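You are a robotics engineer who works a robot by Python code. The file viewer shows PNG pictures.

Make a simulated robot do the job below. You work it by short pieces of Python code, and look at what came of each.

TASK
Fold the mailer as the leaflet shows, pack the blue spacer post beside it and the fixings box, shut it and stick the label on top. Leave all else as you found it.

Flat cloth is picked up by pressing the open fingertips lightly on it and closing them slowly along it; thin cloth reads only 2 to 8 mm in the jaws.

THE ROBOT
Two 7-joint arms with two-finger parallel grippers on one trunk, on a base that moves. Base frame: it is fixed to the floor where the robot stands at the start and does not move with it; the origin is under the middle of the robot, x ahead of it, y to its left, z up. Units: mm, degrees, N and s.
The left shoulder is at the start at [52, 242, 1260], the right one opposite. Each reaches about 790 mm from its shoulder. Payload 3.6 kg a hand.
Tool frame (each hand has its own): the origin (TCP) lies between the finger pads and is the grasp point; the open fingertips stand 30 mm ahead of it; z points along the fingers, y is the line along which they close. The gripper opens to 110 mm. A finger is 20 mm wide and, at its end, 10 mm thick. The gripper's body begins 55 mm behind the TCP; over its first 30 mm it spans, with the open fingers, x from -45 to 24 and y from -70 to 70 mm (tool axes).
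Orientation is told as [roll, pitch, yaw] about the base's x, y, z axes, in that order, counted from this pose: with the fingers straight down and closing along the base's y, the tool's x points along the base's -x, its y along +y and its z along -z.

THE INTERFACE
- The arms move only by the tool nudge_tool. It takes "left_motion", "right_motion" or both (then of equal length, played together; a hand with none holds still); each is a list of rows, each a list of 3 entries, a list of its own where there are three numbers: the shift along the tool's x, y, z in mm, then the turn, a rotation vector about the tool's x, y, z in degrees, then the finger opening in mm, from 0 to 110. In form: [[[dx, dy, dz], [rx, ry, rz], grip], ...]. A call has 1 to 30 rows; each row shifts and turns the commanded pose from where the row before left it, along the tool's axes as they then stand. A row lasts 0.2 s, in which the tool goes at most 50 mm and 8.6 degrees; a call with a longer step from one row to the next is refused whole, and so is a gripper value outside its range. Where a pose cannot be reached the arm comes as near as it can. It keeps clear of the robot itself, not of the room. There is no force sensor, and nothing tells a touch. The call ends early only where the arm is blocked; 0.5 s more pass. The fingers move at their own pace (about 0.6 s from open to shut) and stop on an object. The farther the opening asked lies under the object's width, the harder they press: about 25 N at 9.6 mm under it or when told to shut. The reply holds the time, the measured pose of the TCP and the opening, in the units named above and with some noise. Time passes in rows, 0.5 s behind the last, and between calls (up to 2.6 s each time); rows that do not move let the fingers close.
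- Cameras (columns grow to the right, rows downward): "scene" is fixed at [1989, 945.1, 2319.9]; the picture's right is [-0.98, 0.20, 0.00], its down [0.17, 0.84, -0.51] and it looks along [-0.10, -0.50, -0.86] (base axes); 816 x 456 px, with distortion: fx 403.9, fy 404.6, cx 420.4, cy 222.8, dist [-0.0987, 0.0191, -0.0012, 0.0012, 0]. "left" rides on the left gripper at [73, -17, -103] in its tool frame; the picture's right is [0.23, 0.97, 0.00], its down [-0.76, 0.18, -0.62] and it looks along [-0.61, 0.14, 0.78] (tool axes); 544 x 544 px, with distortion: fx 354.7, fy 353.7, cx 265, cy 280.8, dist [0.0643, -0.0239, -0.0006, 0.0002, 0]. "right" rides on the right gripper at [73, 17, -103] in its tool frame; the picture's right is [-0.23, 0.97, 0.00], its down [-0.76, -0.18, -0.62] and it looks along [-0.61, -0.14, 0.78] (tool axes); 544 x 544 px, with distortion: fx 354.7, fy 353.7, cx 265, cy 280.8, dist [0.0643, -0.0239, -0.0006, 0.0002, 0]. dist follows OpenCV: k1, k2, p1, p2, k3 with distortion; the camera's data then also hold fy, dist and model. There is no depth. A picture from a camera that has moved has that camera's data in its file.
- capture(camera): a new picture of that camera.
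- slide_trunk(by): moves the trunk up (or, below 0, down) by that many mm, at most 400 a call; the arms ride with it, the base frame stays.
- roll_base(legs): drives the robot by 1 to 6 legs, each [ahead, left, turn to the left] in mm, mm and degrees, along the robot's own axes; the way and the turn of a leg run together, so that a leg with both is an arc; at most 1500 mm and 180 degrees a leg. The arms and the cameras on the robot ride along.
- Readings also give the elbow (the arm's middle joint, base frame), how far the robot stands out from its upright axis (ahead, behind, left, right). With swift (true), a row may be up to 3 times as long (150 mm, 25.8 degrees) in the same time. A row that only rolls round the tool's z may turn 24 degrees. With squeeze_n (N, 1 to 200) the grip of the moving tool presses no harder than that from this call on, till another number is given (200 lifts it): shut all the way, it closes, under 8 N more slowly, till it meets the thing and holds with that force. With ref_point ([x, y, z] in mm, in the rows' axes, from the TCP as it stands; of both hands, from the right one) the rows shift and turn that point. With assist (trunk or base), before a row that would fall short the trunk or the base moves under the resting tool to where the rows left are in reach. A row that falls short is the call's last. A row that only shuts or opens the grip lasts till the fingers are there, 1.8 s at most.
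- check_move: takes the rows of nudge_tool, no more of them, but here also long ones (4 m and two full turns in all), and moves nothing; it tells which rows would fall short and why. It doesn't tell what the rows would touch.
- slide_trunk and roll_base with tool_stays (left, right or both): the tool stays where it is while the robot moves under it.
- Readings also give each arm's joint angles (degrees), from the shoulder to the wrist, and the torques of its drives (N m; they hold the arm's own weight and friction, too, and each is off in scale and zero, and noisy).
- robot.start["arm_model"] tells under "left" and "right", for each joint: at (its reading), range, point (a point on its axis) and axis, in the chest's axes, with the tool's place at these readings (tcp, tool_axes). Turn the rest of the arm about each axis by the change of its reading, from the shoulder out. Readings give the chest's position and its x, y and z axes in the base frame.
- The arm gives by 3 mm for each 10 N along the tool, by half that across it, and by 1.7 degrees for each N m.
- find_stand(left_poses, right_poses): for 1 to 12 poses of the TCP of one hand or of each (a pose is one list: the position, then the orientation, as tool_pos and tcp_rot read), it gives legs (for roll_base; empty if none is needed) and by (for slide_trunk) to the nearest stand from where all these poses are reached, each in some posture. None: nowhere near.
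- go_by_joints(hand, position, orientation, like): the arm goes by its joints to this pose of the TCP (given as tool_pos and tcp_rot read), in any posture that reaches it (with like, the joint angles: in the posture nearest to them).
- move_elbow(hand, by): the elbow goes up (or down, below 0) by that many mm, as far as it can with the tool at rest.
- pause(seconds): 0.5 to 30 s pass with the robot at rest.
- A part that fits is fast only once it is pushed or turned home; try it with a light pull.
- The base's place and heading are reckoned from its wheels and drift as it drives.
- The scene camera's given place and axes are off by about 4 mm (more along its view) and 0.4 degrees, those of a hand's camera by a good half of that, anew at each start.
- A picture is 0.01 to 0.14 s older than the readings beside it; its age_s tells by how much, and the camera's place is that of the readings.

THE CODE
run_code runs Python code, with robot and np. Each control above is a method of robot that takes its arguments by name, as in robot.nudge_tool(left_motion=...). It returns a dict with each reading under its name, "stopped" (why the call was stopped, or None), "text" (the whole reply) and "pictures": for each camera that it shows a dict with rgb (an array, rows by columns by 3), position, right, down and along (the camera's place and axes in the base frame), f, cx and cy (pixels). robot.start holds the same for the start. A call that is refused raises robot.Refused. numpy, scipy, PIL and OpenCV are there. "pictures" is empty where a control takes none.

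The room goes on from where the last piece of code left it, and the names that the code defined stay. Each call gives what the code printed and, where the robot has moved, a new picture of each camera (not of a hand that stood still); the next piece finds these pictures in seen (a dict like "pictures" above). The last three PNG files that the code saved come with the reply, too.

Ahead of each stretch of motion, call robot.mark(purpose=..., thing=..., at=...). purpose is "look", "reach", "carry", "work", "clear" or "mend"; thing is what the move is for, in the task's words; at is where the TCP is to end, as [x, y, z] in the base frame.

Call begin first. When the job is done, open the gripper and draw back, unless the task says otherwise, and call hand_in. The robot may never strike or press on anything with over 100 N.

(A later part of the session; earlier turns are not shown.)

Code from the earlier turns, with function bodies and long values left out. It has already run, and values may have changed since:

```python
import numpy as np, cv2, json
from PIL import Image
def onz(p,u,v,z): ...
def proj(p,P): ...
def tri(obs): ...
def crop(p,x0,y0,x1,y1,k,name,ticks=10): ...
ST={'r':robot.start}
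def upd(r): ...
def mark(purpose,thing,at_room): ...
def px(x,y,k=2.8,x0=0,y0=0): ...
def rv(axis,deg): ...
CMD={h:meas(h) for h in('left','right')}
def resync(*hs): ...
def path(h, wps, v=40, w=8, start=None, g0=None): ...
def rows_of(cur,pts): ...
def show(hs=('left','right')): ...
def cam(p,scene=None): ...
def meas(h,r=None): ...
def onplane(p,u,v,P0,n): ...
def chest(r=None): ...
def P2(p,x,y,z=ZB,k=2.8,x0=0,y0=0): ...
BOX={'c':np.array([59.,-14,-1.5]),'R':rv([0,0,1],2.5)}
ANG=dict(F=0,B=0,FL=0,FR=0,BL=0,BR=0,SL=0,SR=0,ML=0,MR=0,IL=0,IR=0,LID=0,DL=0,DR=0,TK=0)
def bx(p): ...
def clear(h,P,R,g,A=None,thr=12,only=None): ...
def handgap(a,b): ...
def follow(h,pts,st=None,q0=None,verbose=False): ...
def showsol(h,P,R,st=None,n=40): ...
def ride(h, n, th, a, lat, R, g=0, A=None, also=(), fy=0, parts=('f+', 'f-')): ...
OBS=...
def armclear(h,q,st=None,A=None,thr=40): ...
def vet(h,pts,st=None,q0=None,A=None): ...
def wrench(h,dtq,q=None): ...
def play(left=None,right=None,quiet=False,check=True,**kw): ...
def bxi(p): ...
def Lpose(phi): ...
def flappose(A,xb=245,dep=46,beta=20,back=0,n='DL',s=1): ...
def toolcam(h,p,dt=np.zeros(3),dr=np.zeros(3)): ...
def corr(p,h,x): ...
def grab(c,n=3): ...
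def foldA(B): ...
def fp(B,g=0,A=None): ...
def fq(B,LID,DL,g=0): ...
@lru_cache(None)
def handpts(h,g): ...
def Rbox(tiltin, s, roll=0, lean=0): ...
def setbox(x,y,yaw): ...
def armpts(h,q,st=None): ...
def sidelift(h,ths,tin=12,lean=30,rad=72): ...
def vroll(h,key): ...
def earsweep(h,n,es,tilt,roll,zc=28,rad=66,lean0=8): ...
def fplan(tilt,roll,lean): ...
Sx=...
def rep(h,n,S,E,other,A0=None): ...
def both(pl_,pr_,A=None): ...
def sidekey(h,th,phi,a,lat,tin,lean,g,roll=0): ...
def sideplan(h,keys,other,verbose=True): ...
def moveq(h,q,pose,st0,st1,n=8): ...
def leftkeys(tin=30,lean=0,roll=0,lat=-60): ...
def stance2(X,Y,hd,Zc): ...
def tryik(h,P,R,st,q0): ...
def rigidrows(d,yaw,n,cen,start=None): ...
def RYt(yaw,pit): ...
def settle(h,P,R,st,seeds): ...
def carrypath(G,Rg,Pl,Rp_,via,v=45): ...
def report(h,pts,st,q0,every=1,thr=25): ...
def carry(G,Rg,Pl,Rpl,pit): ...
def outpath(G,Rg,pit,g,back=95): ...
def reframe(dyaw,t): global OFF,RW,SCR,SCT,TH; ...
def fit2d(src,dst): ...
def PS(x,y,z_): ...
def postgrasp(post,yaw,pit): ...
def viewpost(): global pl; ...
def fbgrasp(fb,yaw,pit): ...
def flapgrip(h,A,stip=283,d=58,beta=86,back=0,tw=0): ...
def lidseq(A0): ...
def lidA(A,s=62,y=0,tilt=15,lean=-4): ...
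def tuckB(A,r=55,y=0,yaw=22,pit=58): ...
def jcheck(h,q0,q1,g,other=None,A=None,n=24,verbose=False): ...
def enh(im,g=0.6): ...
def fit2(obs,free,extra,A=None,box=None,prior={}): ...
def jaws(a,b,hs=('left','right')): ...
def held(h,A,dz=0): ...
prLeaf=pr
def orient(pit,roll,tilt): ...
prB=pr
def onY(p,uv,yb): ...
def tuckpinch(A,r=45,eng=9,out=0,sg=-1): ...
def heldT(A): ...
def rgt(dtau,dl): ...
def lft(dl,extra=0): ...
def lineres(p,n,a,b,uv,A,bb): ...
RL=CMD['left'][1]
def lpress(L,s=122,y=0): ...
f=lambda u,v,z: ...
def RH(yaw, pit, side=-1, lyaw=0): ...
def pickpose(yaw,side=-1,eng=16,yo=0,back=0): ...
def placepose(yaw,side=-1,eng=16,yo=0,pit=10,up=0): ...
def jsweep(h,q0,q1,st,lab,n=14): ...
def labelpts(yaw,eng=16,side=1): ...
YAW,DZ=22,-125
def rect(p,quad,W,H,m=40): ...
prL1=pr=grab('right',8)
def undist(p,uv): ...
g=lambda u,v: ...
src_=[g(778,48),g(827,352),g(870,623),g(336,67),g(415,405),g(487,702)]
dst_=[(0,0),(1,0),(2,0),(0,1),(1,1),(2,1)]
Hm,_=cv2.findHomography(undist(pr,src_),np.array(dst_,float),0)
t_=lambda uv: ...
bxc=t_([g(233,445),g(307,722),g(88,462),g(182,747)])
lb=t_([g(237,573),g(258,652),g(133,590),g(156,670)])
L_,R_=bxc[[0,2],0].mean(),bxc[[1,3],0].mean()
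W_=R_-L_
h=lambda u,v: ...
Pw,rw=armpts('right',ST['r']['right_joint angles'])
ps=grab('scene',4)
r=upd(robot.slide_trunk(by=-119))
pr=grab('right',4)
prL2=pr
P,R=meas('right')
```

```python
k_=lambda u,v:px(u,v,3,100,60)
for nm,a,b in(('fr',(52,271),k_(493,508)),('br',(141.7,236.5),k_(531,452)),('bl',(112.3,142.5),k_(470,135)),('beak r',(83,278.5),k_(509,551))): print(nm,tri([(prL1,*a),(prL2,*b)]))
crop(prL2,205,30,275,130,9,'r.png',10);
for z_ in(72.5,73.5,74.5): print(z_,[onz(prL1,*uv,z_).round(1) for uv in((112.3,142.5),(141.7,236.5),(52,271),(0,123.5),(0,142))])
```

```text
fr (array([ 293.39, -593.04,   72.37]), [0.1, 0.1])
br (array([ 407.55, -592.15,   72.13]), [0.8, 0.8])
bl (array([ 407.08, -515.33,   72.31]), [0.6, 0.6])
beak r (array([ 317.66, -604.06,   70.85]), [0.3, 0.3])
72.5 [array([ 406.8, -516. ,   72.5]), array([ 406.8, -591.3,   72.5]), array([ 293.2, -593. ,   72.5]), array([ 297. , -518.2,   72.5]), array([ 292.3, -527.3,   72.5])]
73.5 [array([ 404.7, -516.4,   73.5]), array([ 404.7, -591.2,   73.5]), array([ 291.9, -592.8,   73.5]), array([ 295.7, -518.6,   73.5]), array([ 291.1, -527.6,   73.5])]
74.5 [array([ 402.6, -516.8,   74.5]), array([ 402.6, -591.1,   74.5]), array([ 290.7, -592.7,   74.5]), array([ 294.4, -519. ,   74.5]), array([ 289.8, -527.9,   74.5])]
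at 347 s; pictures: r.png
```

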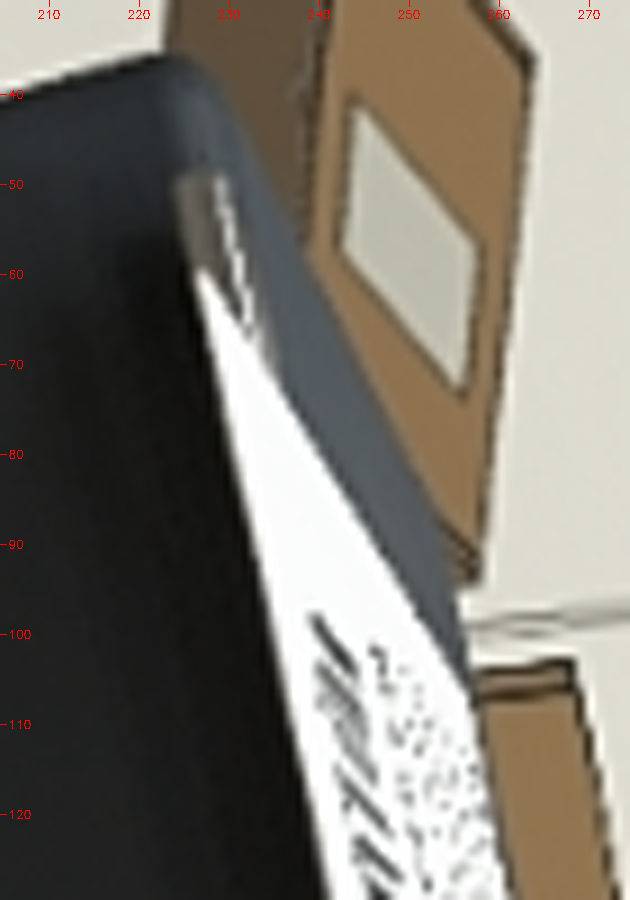

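```python
LB=np.array([293,-555.5,71.3])
G=pickpose(YAW,1,eng=15)
resync('right');c=CMD['right']
pR=path('right',[(G[0]-22*G[1][:,2],G[1],22),(G[0],G[1],14)],v=18)
print(len(pR),vet('right',pR))
play(None,pR)
pr=grab('right',4);prL3=pr;crop(pr,130,0,400,345,3,'r.png',10)
P,R=meas('right')
print('proj',proj(pr,np.array([[293.4,-593,72.3],[292.5,-518,72.3],[407,-516,72.3],[407.5,-592,72.2]])))
```

```text
4 maxerr 0.0 margin 52 (j4) elbY -559..-552 elbZ 281..291 qend [ 21.  64. -56.  55.  20.  69. 103.] {'table': 27, 'hand:disp': 3}
right pos [ 281.31 -566.69   68.9 ] err [ 0.93  0.54 -2.4 ] rerr [-0.04  0.09  0.13] w 13.9 elb [ -72.67 -552.1   280.  ] q [21.2, 64.0, -56.3, 54.4, 19.7, 69.5, 103.1] tq [6.79, 14.69, 5.54, -0.5, 0.5, 0.79, -0.05]
proj [[291.1  322.1 ]
 [250.53 124.87]
 [272.2  148.06]
 [293.54 259.85]]
at 348 s; pictures: scene, right, r.png
```

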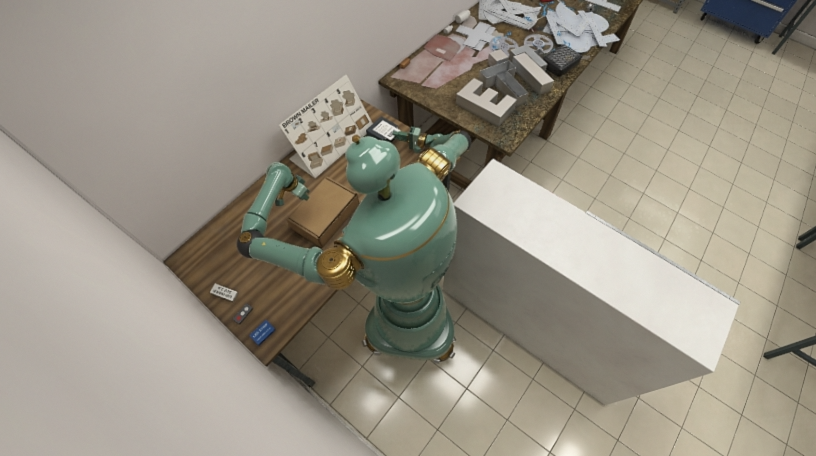

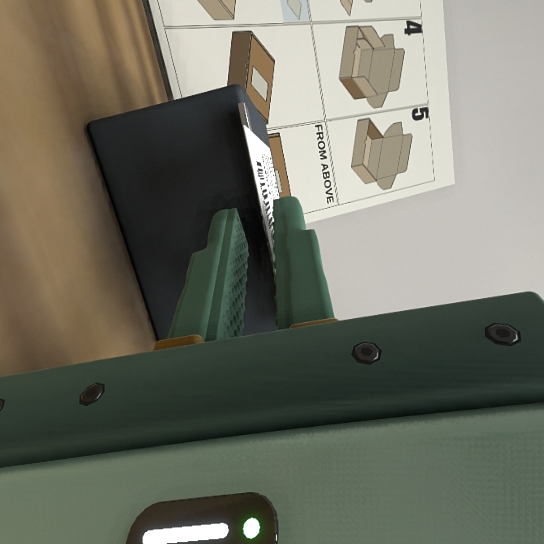

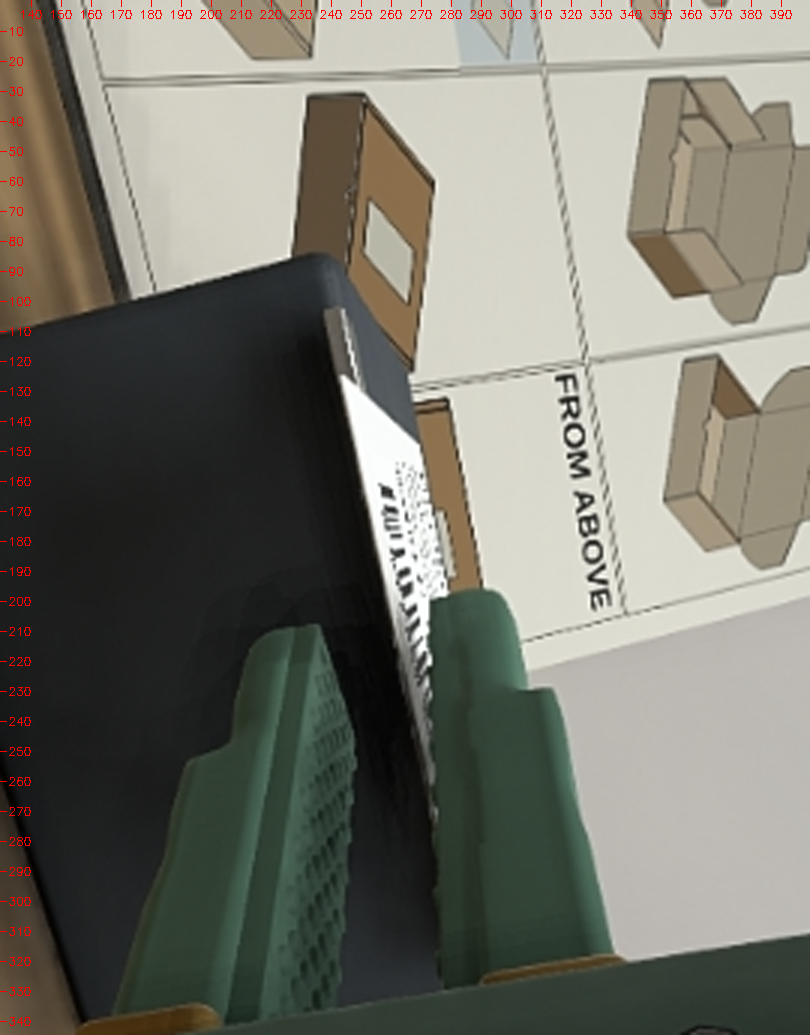

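```python
resync('right');c=CMD['right']
play(None,[(c[0],c[1],6),(c[0],c[1],0)],squeeze_n=18)
pr=grab('right',3);i0=crop(pr,180,70,340,345,3,None,10);Gm=meas('right')
mark('carry','label',placepose(YAW,1,15)[0]+[0,-20,0])
pR=[(c[0]+np.array(d),c[1],0) for d in((-2,0,1),(-6,0,3),(-13,0,8),(-22,0,18),(-28,0,36))]
play(None,pR)
pr=grab('right',4);prL4=pr;ps=grab('scene',4)
Image.fromarray(np.hstack([i0,crop(pr,120,70,340,345,3,None,10)])).save('r.png');crop(ps,350,95,450,165,9,'s.png',10);
```

```text
right pos [ 281.97 -566.83   72.2 ] err [ 0.65 -0.15  3.3 ] rerr [ 0.12 -0.28  0.  ] w 1.1 elb [ -71.4  -551.97  279.1 ] q [21.3, 64.1, -56.2, 54.7, 19.9, 69.4, 103.0] tq [4.87, 12.75, 3.55, -0.42, -0.05, -0.09, -0.04]
right pos [ 252.37 -567.27  106.1 ] err [-0.94 -0.59  1.2 ] rerr [ 0.13 -0.05 -0.2 ] w 0.0 elb [ -98.16 -577.    327.3 ] q [12.2, 74.6, -53.2, 69.7, 29.5, 67.8, 97.1] tq [5.75, 14.21, 5.59, -0.55, 0.33, 0.91, 0.05]
at 350 s; pictures: scene, right, r.png, s.png
```

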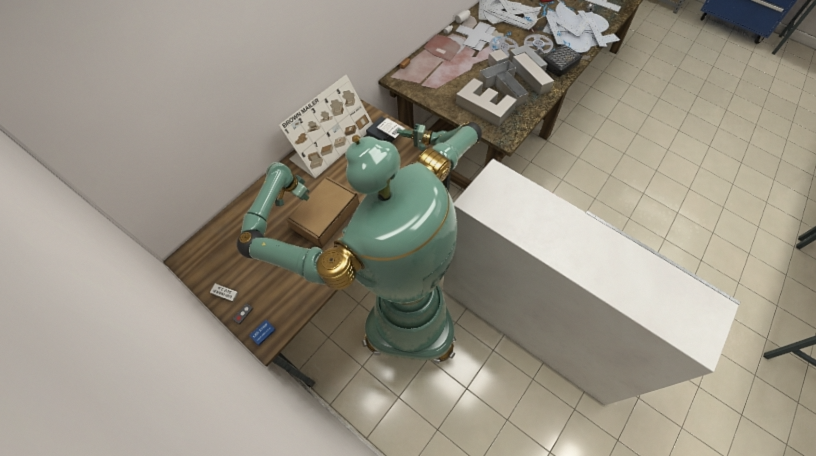

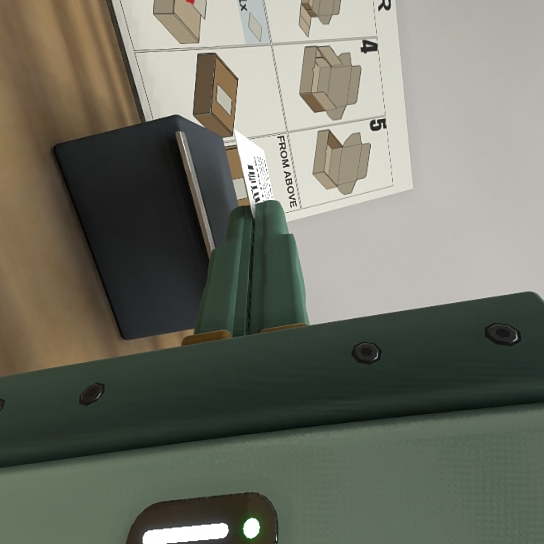

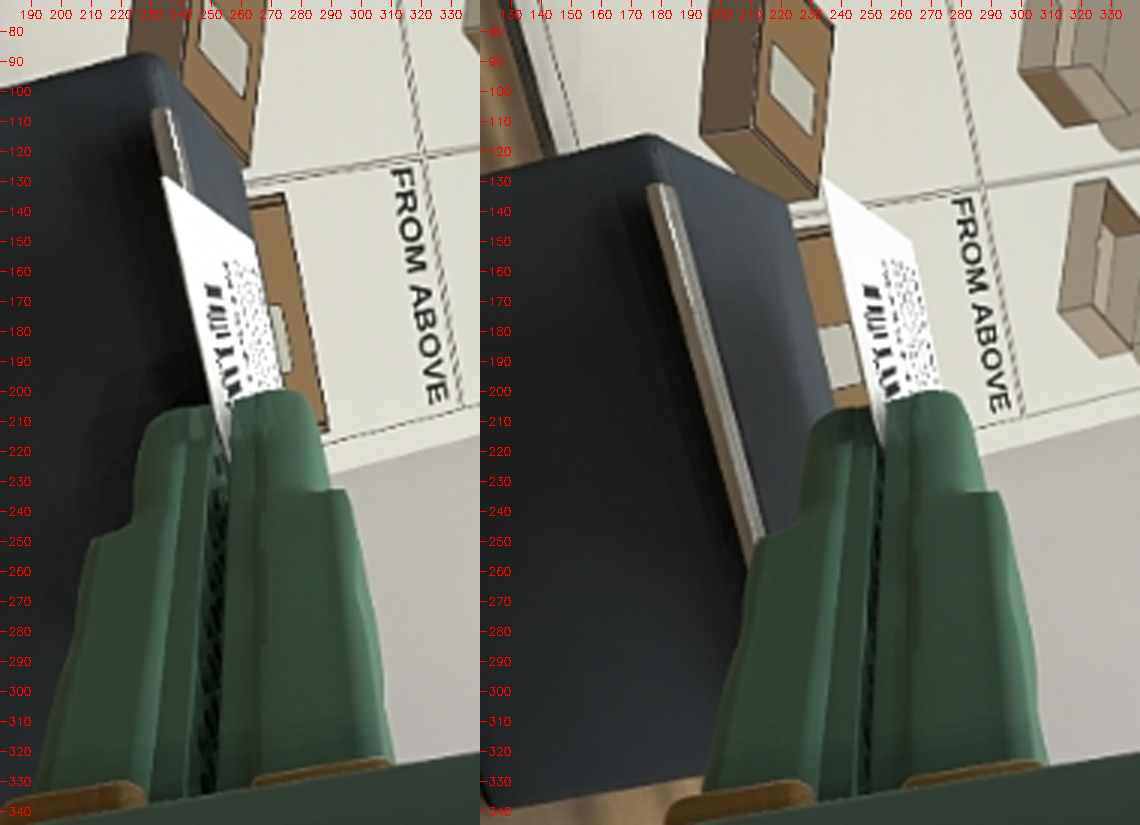

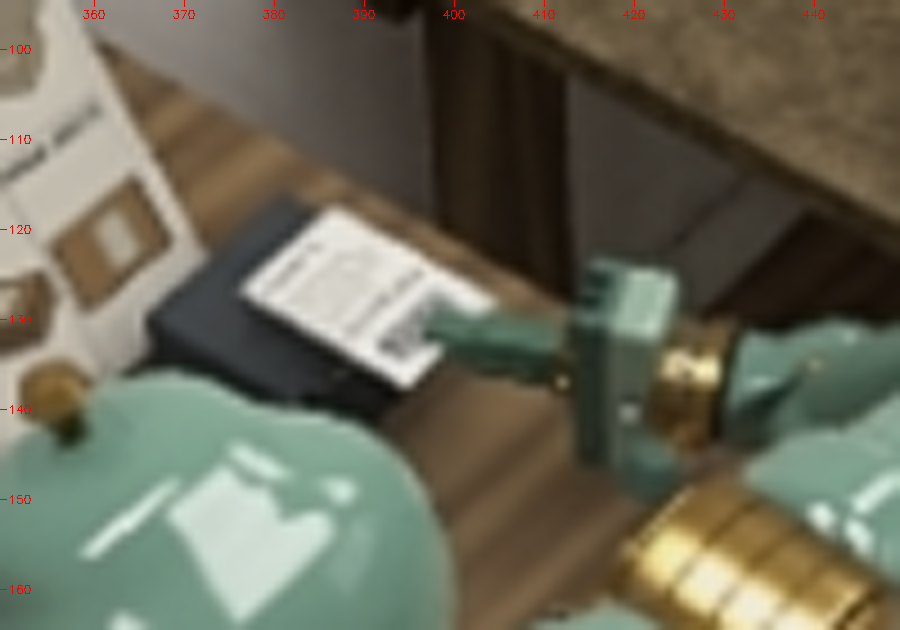

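```python
Cl=np.array([[292.5,-518,0],[406.6,-516.3,0],[407.3,-591.8,0],[293.4,-593,0]]);Cl[:,2]=Gm[0][2]
LABT=(Cl-Gm[0])@Gm[1]                     # corners in the tool frame: front-left, back-left, back-right, front-right
ex=(LABT[1]+LABT[2]-LABT[0]-LABT[3]);ex/=np.linalg.norm(ex);ez=np.array([0,1.,0]);ey=np.cross(ez,ex);RLT=np.stack([ex,ey,ez],1);FART=(LABT[1]+LABT[2])/2
print(LABT.round(1),proj(prL4,LABT@meas('right')[1].T+meas('right')[0]))
def place(pit=10,up=0,dx=0,dy=0,dyaw=0):
    Rl=rv([0,0,1],dyaw)@BOX['R']@rv([0,1,0],pit);R=Rl@RLT.T
    far=bx([3+57+dx,-20+dy,90.3+up]);return far-R@FART,R
resync('right');c=CMD['right']
Pl,Rpl=place(10,25)
p3=path('right',[(Pl+[25,-230,22],Rpl,0),(Pl+[4,-60,12],Rpl,0),(Pl,Rpl,0)],v=36)
q0=np.array(ST['r']['right_joint angles'])
res=follow('right',p3)
for x,r_ in zip(p3,res): print(x[0].round(),r_[4].round(),r_[3].round(),armclear('right',r_[4],thr=70),clear('right',*x,thr=25))
print(robot.check_move(right_motion=rows_of(CMD['right'],p3))['text'])
showsol('right',c[0],c[1])
```

```text
[[ 40.8  -0.1  28.9]
 [ -2.5  -0.5 134.5]
 [-72.2  -0.4 105.5]
 [-28.6  -0.    0.2]] [[235.59 125.08]
 [263.25 148.71]
 [285.73 260.02]
 [279.06 323.13]]
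[ 251. -535.  113.] [  9.  78. -52.  80.  36.  62.  92.] [-104. -581.  341.] {} {}
[ 249. -503.  119.] [  8.  80. -51.  88.  42.  57.  87.] [-106. -585.  352.] {} {}
[ 247. -471.  126.] [  7.  81. -50.  96.  49.  53.  82.] [-107. -587.  359.] {} {}
[ 245. -439.  133.] [  6.  82. -50. 103.  56.  48.  76.] [-108. -587.  363.] {} {}
[ 244. -407.  139.] [  6.  81. -49. 109.  64.  43.  69.] [-108. -587.  362.] {} {}
[ 242. -375.  146.] [  6.  80. -47. 114.  73.  39.  61.] [-107. -586.  356.] {} {}
[ 240. -343.  152.] [  6.  78. -46. 119.  84.  34.  50.] [-107. -583.  346.] {} {}
[ 239. -311.  159.] [  7.  75. -46. 124.  98.  32.  36.] [-105. -578.  331.] {} {}
[ 234. -277.  157.] [  9.  70. -48. 127. 108.  33.  20.] [-102. -567.  304.] {} {}
[ 230. -243.  155.] [ 12.  65. -51. 128. 115.  36.   7.] [ -95. -554.  277.] {} {}
[ 226. -209.  153.] [ 14.  59. -55. 129. 120.  40.  -4.] [ -87. -536.  251.] {'cab': 63} {}
[ 222. -175.  151.] [ 16.  53. -58. 129. 122.  44. -13.] [ -79. -515.  226.] {'cab': 55} {}
[ 218. -141.  149.] [ 17.  46. -61. 129. 122.  48. -20.] [ -71. -489.  202.] {'cab': 51} {}
[ 216. -111.  143.] [ 18.  40. -63. 126. 121.  51. -24.] [ -66. -464.  182.] {'cab': 51} {}
[214. -81. 137.] [ 18.  34. -65. 124. 120.  53. -28.] [ -62. -436.  165.] {'cab': 52} {'body:F': 23.6}
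every row is in reach
     [-126. -443.  161.] [  2.  28.  38.  70. -84.  77. 152.]
     [ -78. -579.  342.] [ 33.  77. -82.  70.  38.  74.  91.]
     [ -20. -570.  369.] [  79.   71. -147.   70.   54.   91.   79.]
     [-121. -437.  158.] [  3.  26.  40.  70. 137. -79.  17.]
     [ -73. -579.  346.] [ 39.  77. -90.  70. -98. -75. -48.]
     [ -25. -571.  368.] [  77.   71. -144.   70.  -74.  -90.  -47.]
at 350 s; pictures: scene
```

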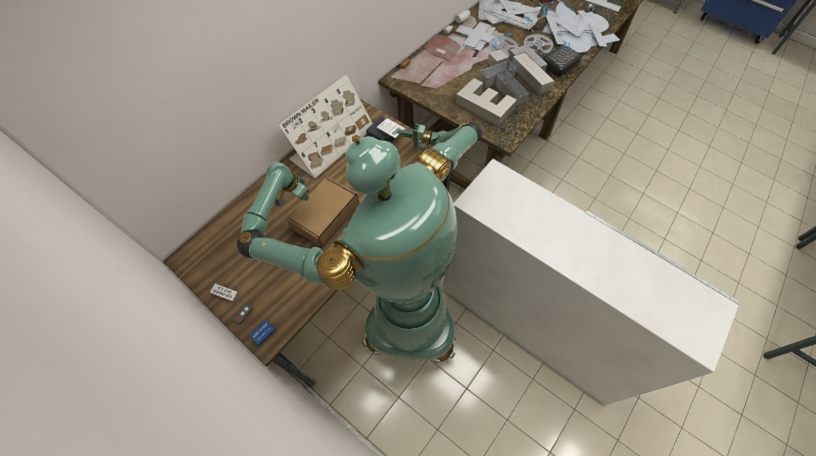

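```python
ok=play(None,p3[:8])
res=follow('right',p3[8:]);cl_=[armclear('right',r_[4],thr=90).get('cab',99) for r_ in res];print(cl_,res[-1][4].round(),res[-1][3].round())
if ok and min(cl_)>40:
    ok=play(None,p3[8:11])
    res=follow('right',p3[11:]);cl_=[armclear('right',r_[4],thr=90).get('cab',99) for r_ in res];print(cl_,res[-1][4].round(),res[-1][3].round())
    if ok and min(cl_)>35: play(None,p3[11:])
pl=grab('left',4);pr=grab('right',4);crop(pl,0,0,544,400,2,'l.png',20);
```

```text
right pos [ 237.81 -312.64  159.9 ] err [-0.78 -1.17  0.96] rerr [0.02 0.04 0.14] w 0.0 elb [-106.17 -581.31  335.1 ] q [7.4, 76.2, -46.2, 124.4, 96.9, 32.3, 36.5] tq [4.91, 10.29, 5.25, 3.54, -0.43, 0.35, 0.09]
[99, 77, 64, 55, 52, 51, 53] [ 18.  34. -65. 124. 119.  53. -28.] [ -61. -436.  165.]
right pos [ 225.54 -209.42  153.3 ] err [-0.46  0.06  0.36] rerr [-0.02 -0.09 -0.07] w 0.0 elb [ -83.78 -536.12  255.6 ] q [14.9, 59.3, -55.8, 129.6, 118.8, 40.4, -3.2] tq [5.56, 6.7, 5.13, 5.49, -0.77, -0.2, 0.06]
[58, 54, 53, 55] [ 19.  35. -65. 124. 119.  53. -27.] [ -59. -437.  167.]
right pos [217.09 -81.48 136.1 ] err [ 3.5   0.   -0.84] rerr [ 0.03 -0.18  0.02] w 0.0 elb [ -55.82 -436.96  164.8 ] q [19.6, 34.9, -65.5, 123.2, 119.4, 53.0, -26.6] tq [6.42, 1.24, 3.18, 6.33, -0.65, -0.42, 0.07]
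at 355 s; pictures: scene, right, l.png
```

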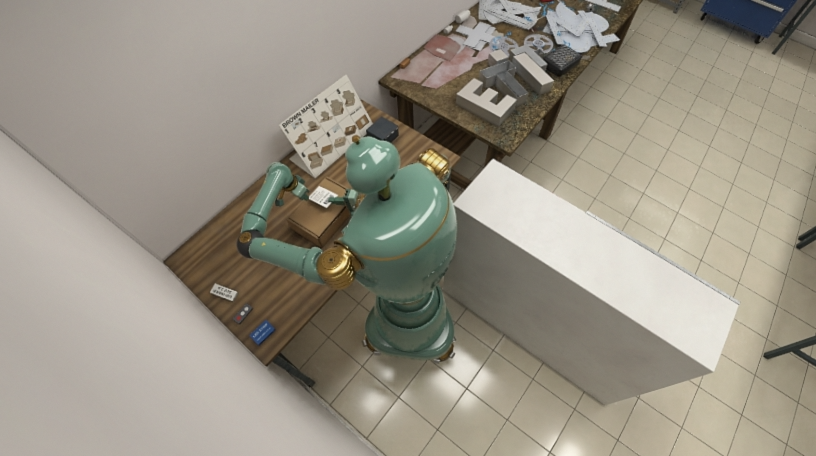

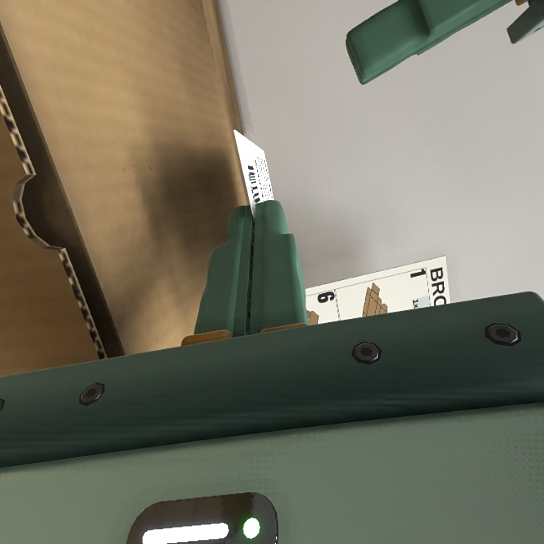

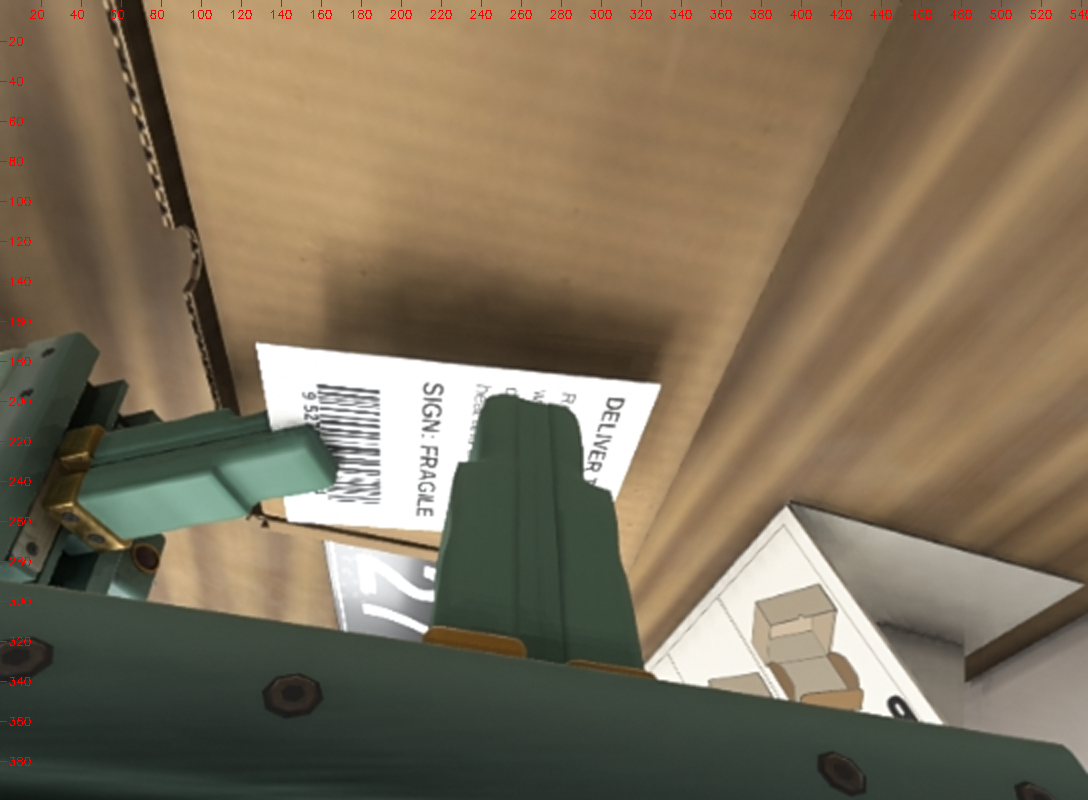

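```python
P,R=meas('right');Lw=LABT@R.T+P;print('label by kinematics',np.array([bxi(x) for x in Lw]).round(1))
zs=Lw[:,2]
for nm,uv,z_ in(('FL',(257,343),zs[0]),('BL',(660,384),zs[1]),('FR',(285,521),zs[3])): print(nm,bxi(P2(pl,*uv,z_,2)).round(1),bxi(P2(pl,*uv,z_+3,2)).round(1))
print('tri FL',[np.round(x,1) for x in (lambda t:(bxi(t[0]),t[1]))(tri([(pl,*px(257,343,2)),(pr,234,129.5)]))],'BL',[np.round(x,1) for x in (lambda t:(bxi(t[0]),t[1]))(tri([(pl,*px(660,384,2)),(pr,263.3,150)]))])
for nm,uv,z_ in(('notch l',(172,228),86.5),('notch r',(187,293),86.5),('lid fr',(258,515),89.3),('lid front',(150,0),89.3),('lid front',(233,405),89.3),('hinge',(903,0),89.5),('hinge',(650,530),89.5),('lid right edge',(435,548),89.3)): print(nm,bxi(P2(pl,*uv,z_,2)).round(1))
for nm,uv,z_ in(('R notch l',(33,175),86.5),('R notch r',(64,248),86.5),('R lid front',(5,25),89.3),('R lid front',(123,353),89.3)): print(nm,bxi(P2(pr,*uv,z_,1)).round(1))
print('tri notch',[bxi(tri([(pl,*px(*a,2)),(pr,*b)])[0]).round(1) for a,b in(((172,228),(33,175)),((187,293),(64,248)))])
```

```text
label by kinematics [[-48.7  17.2 134.6]
 [ 63.7  17.5 115. ]
 [ 63.5 -58.  115.1]
 [-48.7 -57.8 134.7]]
FL [-48.5  13.4 134.6] [-47.1  15.9 137.6]
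BL [ 62.9  13.5 115. ] [ 62.2  15.8 118. ]
FR [-49.5 -61.9 134.7] [-48.1 -58.  137.7]
tri FL [array([-48. ,  16.4, 135.8]), array([1.7, 1.7])] BL [array([ 61.8,  17.2, 117.3]), array([1.6, 1.6])]
notch l [-90.5   9.7  87. ]
notch r [-91.1 -12.5  87. ]
lid fr [ -82.6 -121.    89.8]
lid front [-80.1  69.   89.8]
lid front [-82.8 -56.   89.8]
hinge [ 87.  102.5  90. ]
hinge [ 87.7 -78.1  90. ]
lid right edge [  -1.9 -119.8   89.8]
R notch l [-90.1  13.3  87. ]
R notch r [-89.1  -8.2  87. ]
R lid front [-83.5  51.2  89.8]
R lid front [-83.9 -47.   89.8]
tri notch [array([-90.2,  11.9,  88.2]), array([-90.1,  -9.3,  89.1])]
at 355 s; pictures: none, as the robot has not moved
```

```python
resync()
Pl,Rpl=place(9,0.5,-0.8,1.7)
def lpt(x,y,up): 
    P=ride('left','LID',90.3,87-x,y,RL,0,ANG);return P+[0,0,up]
pR=path('right',[(Pl+[0,0,6],Rpl,0),(Pl,Rpl,0)],v=7)
pL=path('left',[(lpt(47,-18,12),RL,0)],v=24)
print(len(pL),len(pR),lpt(47,-18,0),vet('left',pL),handgap(pL[-1],pR[-1]),clear('right',*pR[-1],thr=20))
mark('carry','label',Pl)
play(pL,pR)
pl=grab('left',4);pr=grab('right',4);crop(pl,0,0,544,400,2,'l.png',20);crop(pr,150,60,330,300,4,'r.png',10);
```

```text
5 4 [324.9  -51.19 121.78] maxerr 0.0 margin 33 (j2) elbY 232..291 elbZ 351..386 qend [ 82.  10. -88.  71. 113. -87.  -5.] {} 67 {'f+:LID': 15.4, 'f-:F': 11.4, 'f-:LID': 3.1, 'f-:TK': 7.2, 'body:F': 12.1}
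left pos [324.2  -50.45 133.3 ] err [-0.69  0.74 -0.48] rerr [-0.09 -0.29 -0.32] w 0.0 elb [168.18 234.28 347.7 ] q [82.2, 10.7, -88.0, 71.2, 112.6, -87.0, -5.3] tq [17.8, -0.54, 6.18, 1.63, 0.11, 0.35, 0.01]
right pos [210.4  -80.04 111.8 ] err [-1.89 -0.16  1.51] rerr [-0.1   0.23  0.19] w 0.0 elb [ -70.53 -429.53  160.9 ] q [16.6, 33.7, -65.5, 118.8, 113.0, 49.5, -20.6] tq [6.32, 1.21, 3.21, 5.87, -0.65, -0.34, -0.02]
at 356 s; pictures: scene, right, left, l.png, r.png
```

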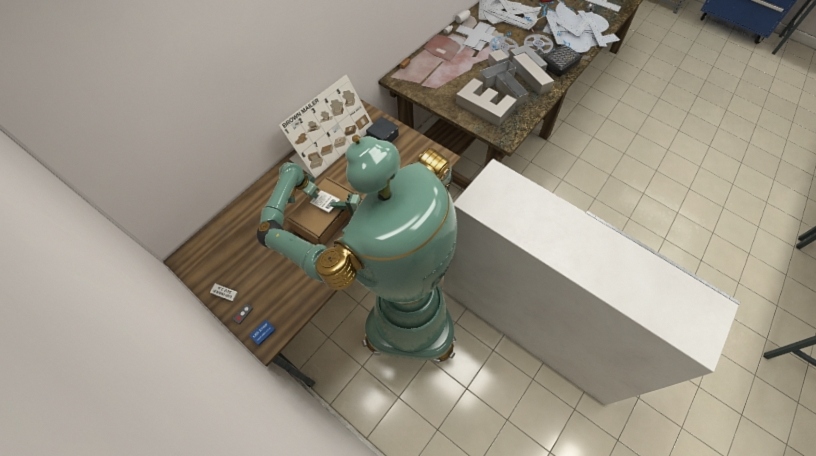

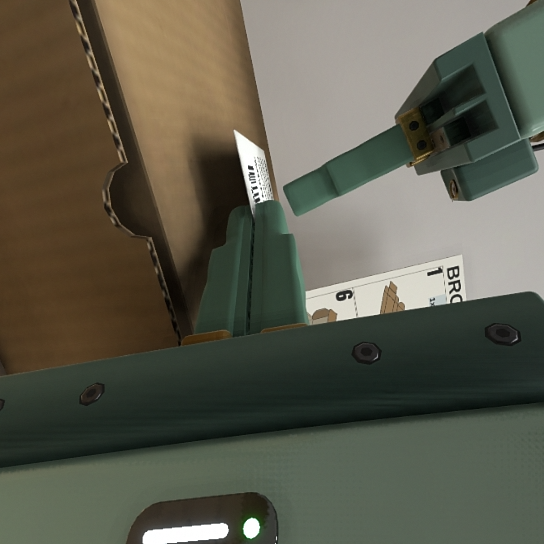

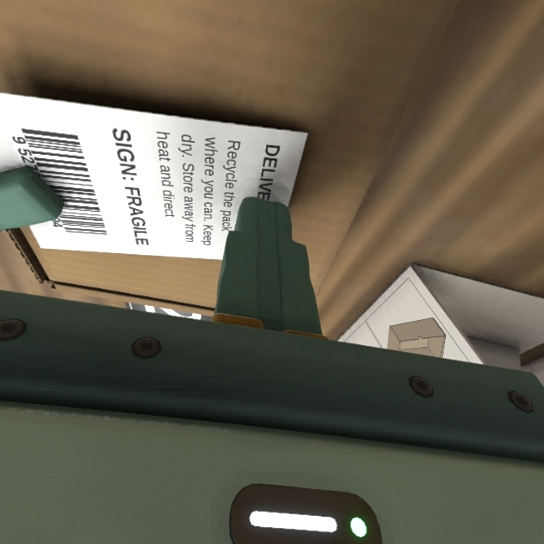

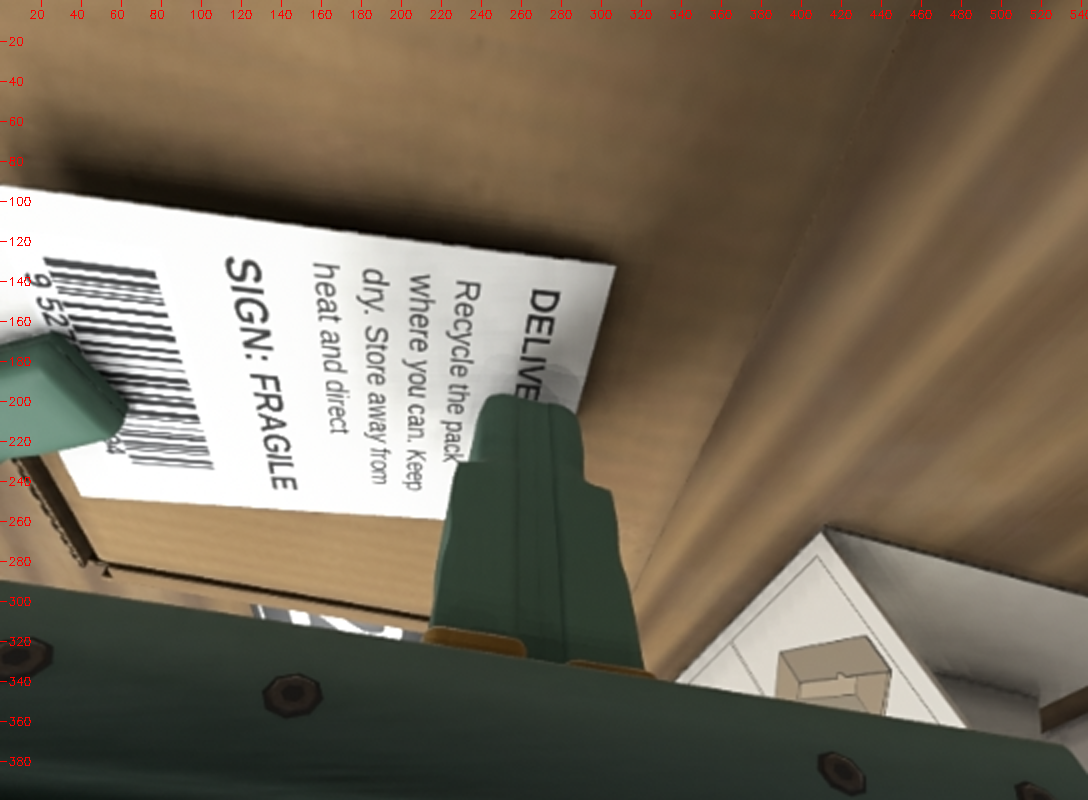

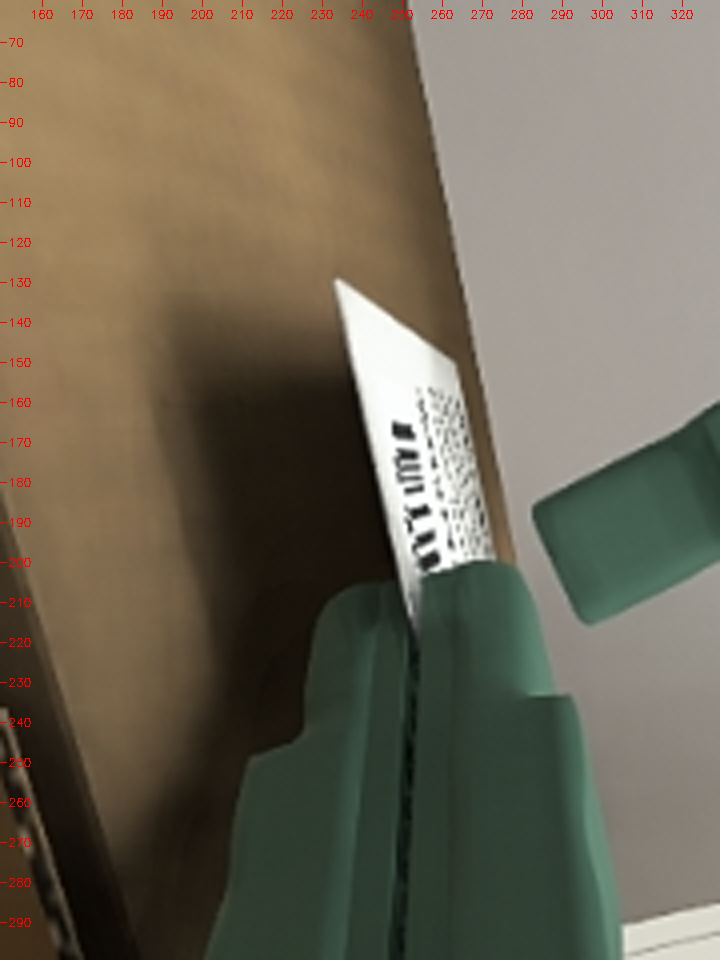

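```python
P,R=meas('right');Lw=LABT@R.T+P;print(np.array([bxi(x) for x in Lw]).round(1))
Q,e=tri([(pl,*px(615,266,2)),(pr,263.5,150)]);print('BL',bxi(Q).round(1),e)
for nm,uv,z_ in(('BL',(615,266),Lw[1,2]),('left edge',(0,186),Lw[0,2]-1),('FR',(82,497),Lw[3,2]),('hinge',(900,40),89.5),('hinge',(640,570),89.5),('lid fr',(100,560),89.3),('lid r',(425,615),89.3)): print(nm,bxi(P2(pl,*uv,z_,2)).round(1))
for nm,uv,z_ in(('R notch l',(124,163),86.5),('R notch r',(149,237),86.5)): print(nm,bxi(P2(pr,*uv,z_,1)).round(1))
print('hinge z by R',[bxi(onplane(pr,*uv,bx([87.5,0,0]),BOX['R'][:,0])).round(1) for uv in((252.5,60),(269,150),(278,198))])
```

```text
[[-55.4  19.2 110.4]
 [ 57.2  19.8  91.9]
 [ 57.2 -55.7  92.1]
 [-55.2 -55.8 110.6]]
BL [56.8 17.7 92.1] [2.8, 2.8]
BL [57.5 14.5 91.9]
left edge [-40.3  15.2 109.4]
FR [-53.2 -60.  110.6]
hinge [88.  53.5 90. ]
hinge [ 87.3 -74.   90. ]
lid fr [ -77.8 -120.4   89.8]
lid r [  26.7 -119.    89.8]
R notch l [-92.6  12.6  87. ]
R notch r [-91.5  -8.3  87. ]
hinge z by R [array([87.5, 79.8, 87.8]), array([87.5, 21.8, 87.3]), array([ 87.5, -12.9,  87.2])]
at 356 s; pictures: none, as the robot has not moved
```

```python
print([bxi(onplane(pr,*uv,bx([57.3,0,0]),BOX['R'][:,0])).round(1) for uv in((263.5,150),(273.5,198))],pr['position'])
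print('front edge z',[bxi(onplane(pr,*uv,bx([-83.5,0,0]),BOX['R'][:,0])).round(1) for uv in((97,30),(150,188),(184,300))])
crop(pr,0,0,300,345,3,'r.png',10);
```

```text
[array([57.3, 20.2, 90.5]), array([ 57.3, -11. ,  90.9])] [ 90.61 -60.91 147.61]
front edge z [array([-83.5,  47.1,  85.4]), array([-83.5,   5.2,  87.1]), array([-83.5, -31.5,  87.6])]
at 356 s; pictures: r.png
```

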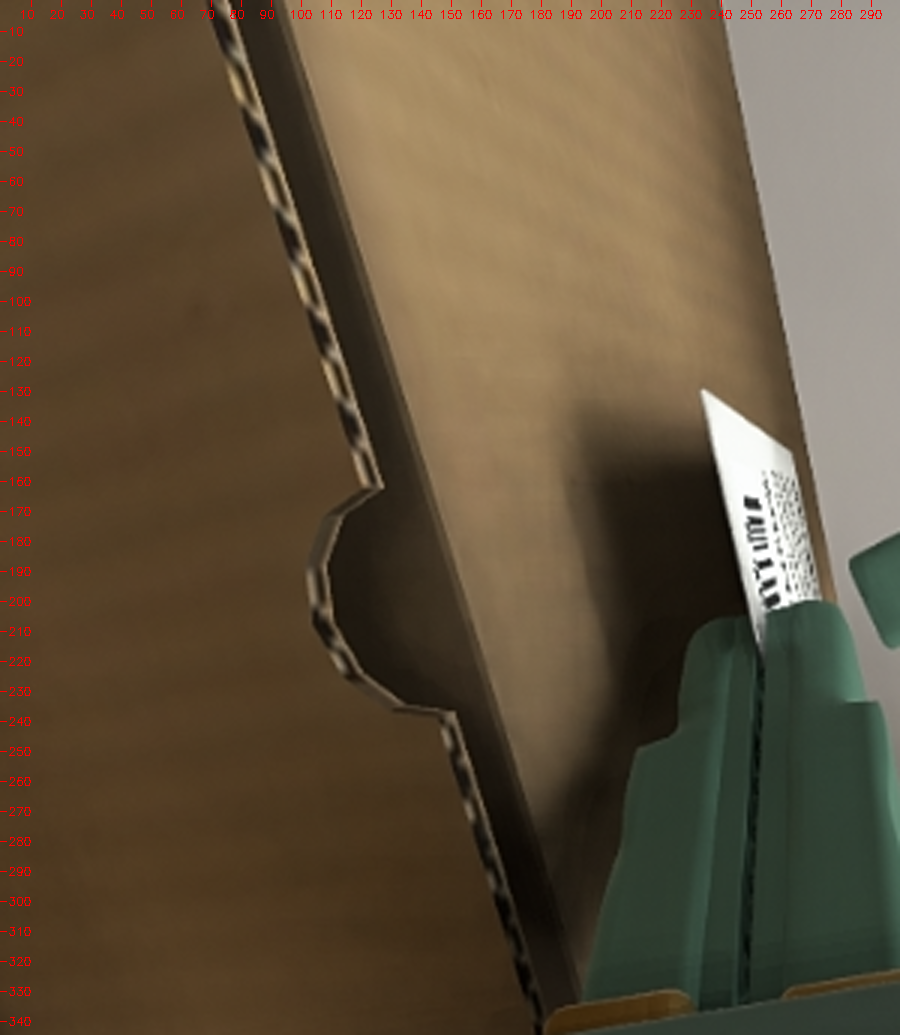

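```python
resync();c=CMD['right'];cl=CMD['left']
d=BOX['R']@[2.6,0.6,-3.0]
pR=[(c[0]+d*[1,1,.4],c[1],0),(c[0]+d,c[1],0)]+[(c[0]+d,c[1],0)]*3
PLp=lpt(47,-18,0);PLp[2]=120.5
pL=[(np.array([PLp[0],PLp[1],z]),RL,0) for z in(130,127,124,122,120.5)]
mark('work','label',PLp)
tqb=np.array(ST['r']['left_joint torques'])
play(pL,pR)
print(wrench('left',tqb-np.array(ST['r']['left_joint torques'])))
pl=grab('left',4);pr=grab('right',4);crop(pl,0,0,544,400,2,'l.png',20);crop(pr,150,60,330,300,4,'r.png',10);
print([bxi(onplane(pr,*uv,bx([87.5,0,0]),BOX['R'][:,0])).round(1) for uv in((269,150),)])
```

```text
left pos [325.66 -54.21 122.1 ] err [ 0.77 -3.02  1.6 ] rerr [-0.01  0.19  0.15] w 0.0 elb [168.87 229.73 345.4 ] q [81.1, 9.9, -88.0, 69.3, 111.9, -86.3, -6.1] tq [15.09, -0.66, 5.04, 0.68, -0.25, 0.28, -0.06]
right pos [214.11 -79.44 109.4 ] err [ 1.17 -0.22  0.6 ] rerr [-0.05  0.09  0.01] w 0.0 elb [ -70.79 -431.12  158.8 ] q [16.9, 33.4, -65.5, 118.0, 113.0, 49.2, -20.1] tq [6.33, -0.09, 3.96, 6.49, -0.74, -0.61, 0.01]
[-1.34  1.06  6.03]
[array([87.5, 22.3, 84.1])]
at 357 s; pictures: scene, left, l.png, r.png
```

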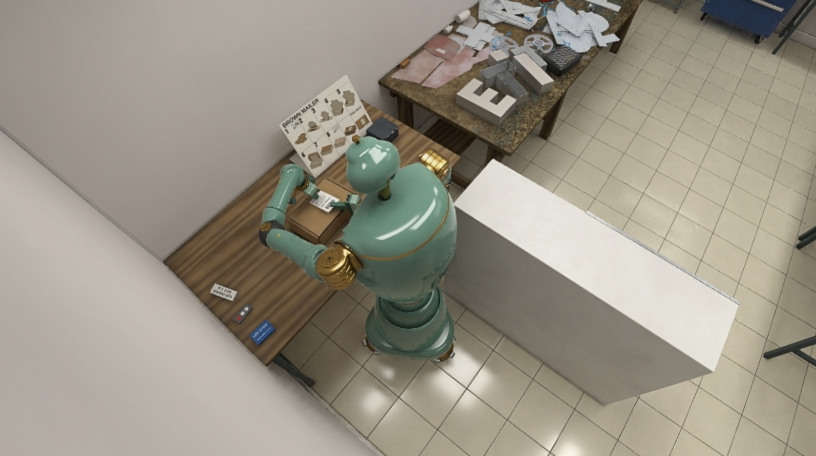

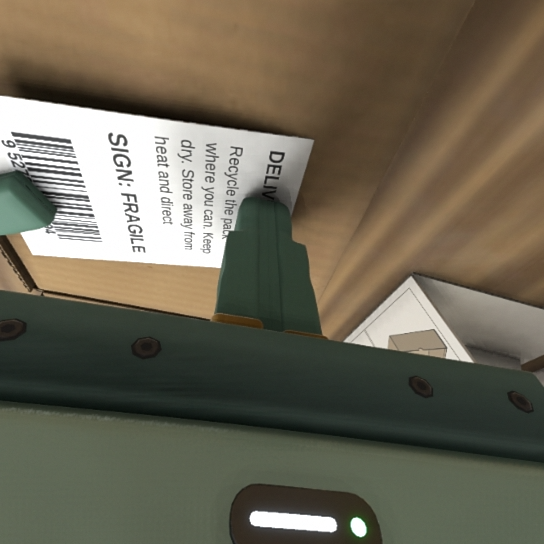

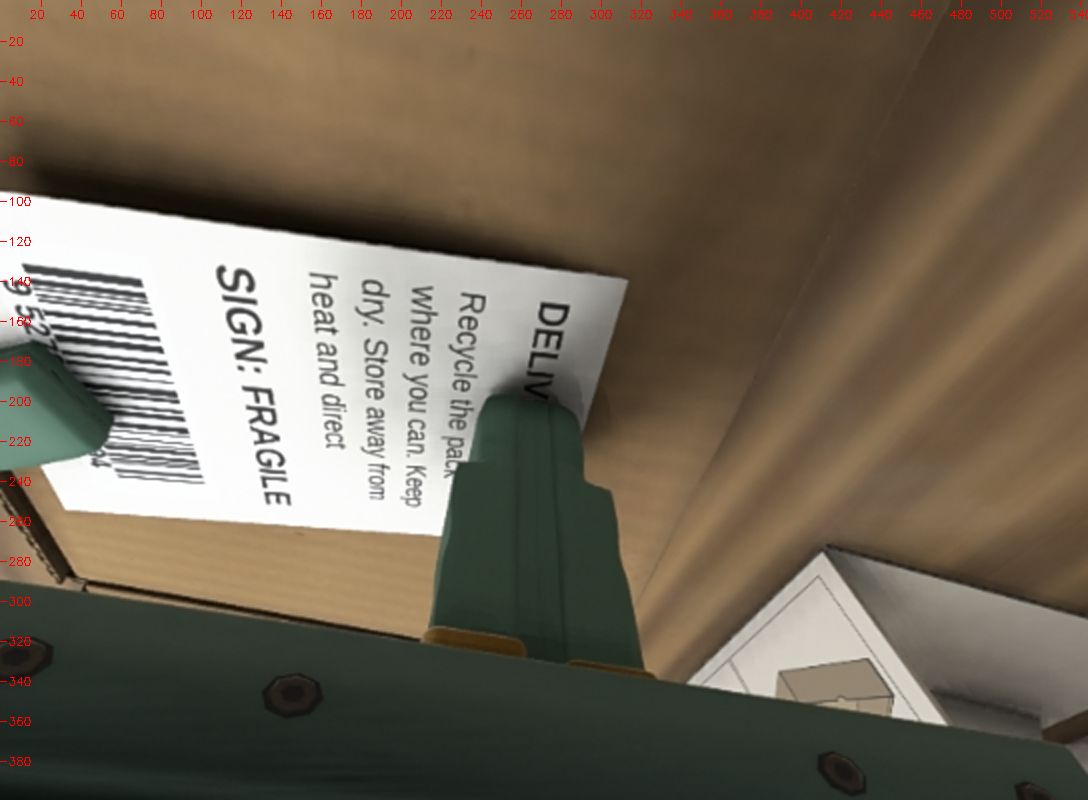

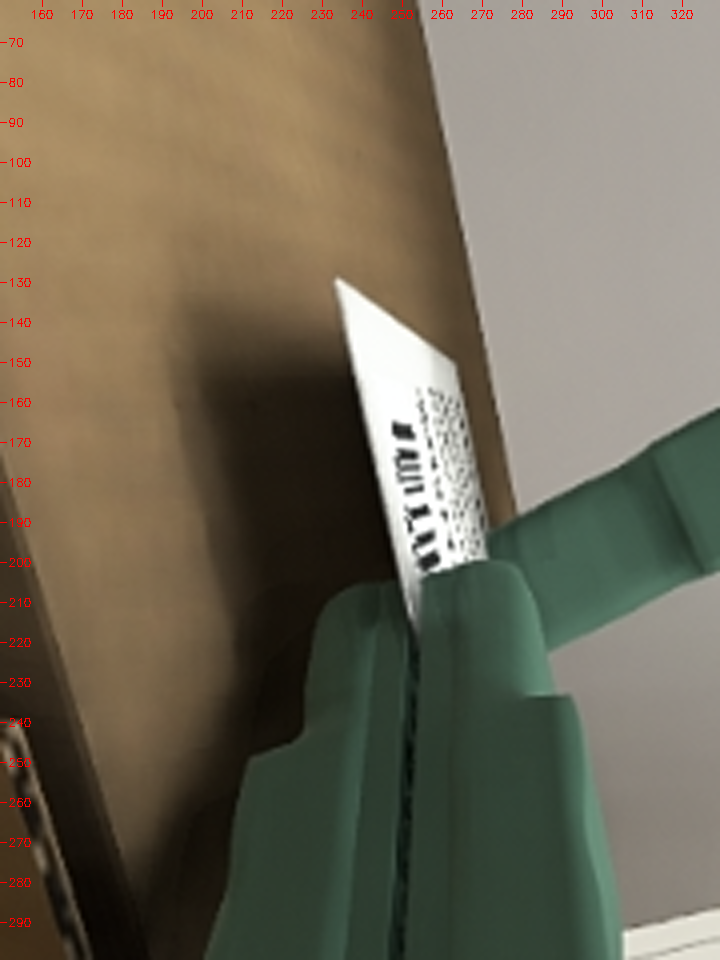

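```python
c=CMD['right'];cl=CMD['left'];ex_=BOX['R'][:,0]
pR=[(c[0]+[0,0,1.5],c[1],0),(c[0]+[0,0,3],c[1],7),(c[0]+[0,0,3],c[1],7)]+[(c[0]-d*ex_+[0,0,u],c[1],7) for d,u in((5,3),(11,3),(17,3),(24,4),(34,7),(44,12))]
pL=[(cl[0]-[0,0,d],cl[1],0) for d in(0,0,0.5,1,1,2,4,5.5,6.5)]
print(vet('right',pR))
mark('work','label',pL[-1][0])
play(pL,pR,squeeze_n=200)
print(wrench('left',tqb-np.array(ST['r']['left_joint torques'])))
pl=grab('left',4);pr=grab('right',4);crop(pl,0,0,544,400,2,'l.png',20);crop(pr,100,0,400,345,3,'r.png',10);
```

```text
maxerr 0.0 margin 19 (j4) elbY -442..-431 elbZ 161..162 qend [ 11.  36. -66. 125. 108.  53. -23.] {'cab': 17}
left pos [324.33 -50.3  117.5 ] err [-0.56  0.89  3.5 ] rerr [-0.1 -0.   0.3] w 0.0 elb [164.32 229.04 340.4 ] q [80.7, 9.9, -88.1, 69.1, 111.3, -85.9, -6.3] tq [12.26, -0.83, 2.88, 1.28, 0.14, 0.26, -0.02]
right pos [166.82 -80.72 120.6 ] err [-2.27  2.18 -0.2 ] rerr [ 0.32 -0.4  -0.23] w 7.6 elb [-100.09 -437.22  161.4 ] q [10.6, 35.2, -66.5, 125.0, 107.2, 53.0, -23.0] tq [4.22, 0.89, 3.11, 6.34, -0.86, -0.37, 0.03]
[ 1.05  2.53 11.17]
at 360 s; pictures: scene, right, left, l.png, r.png
```

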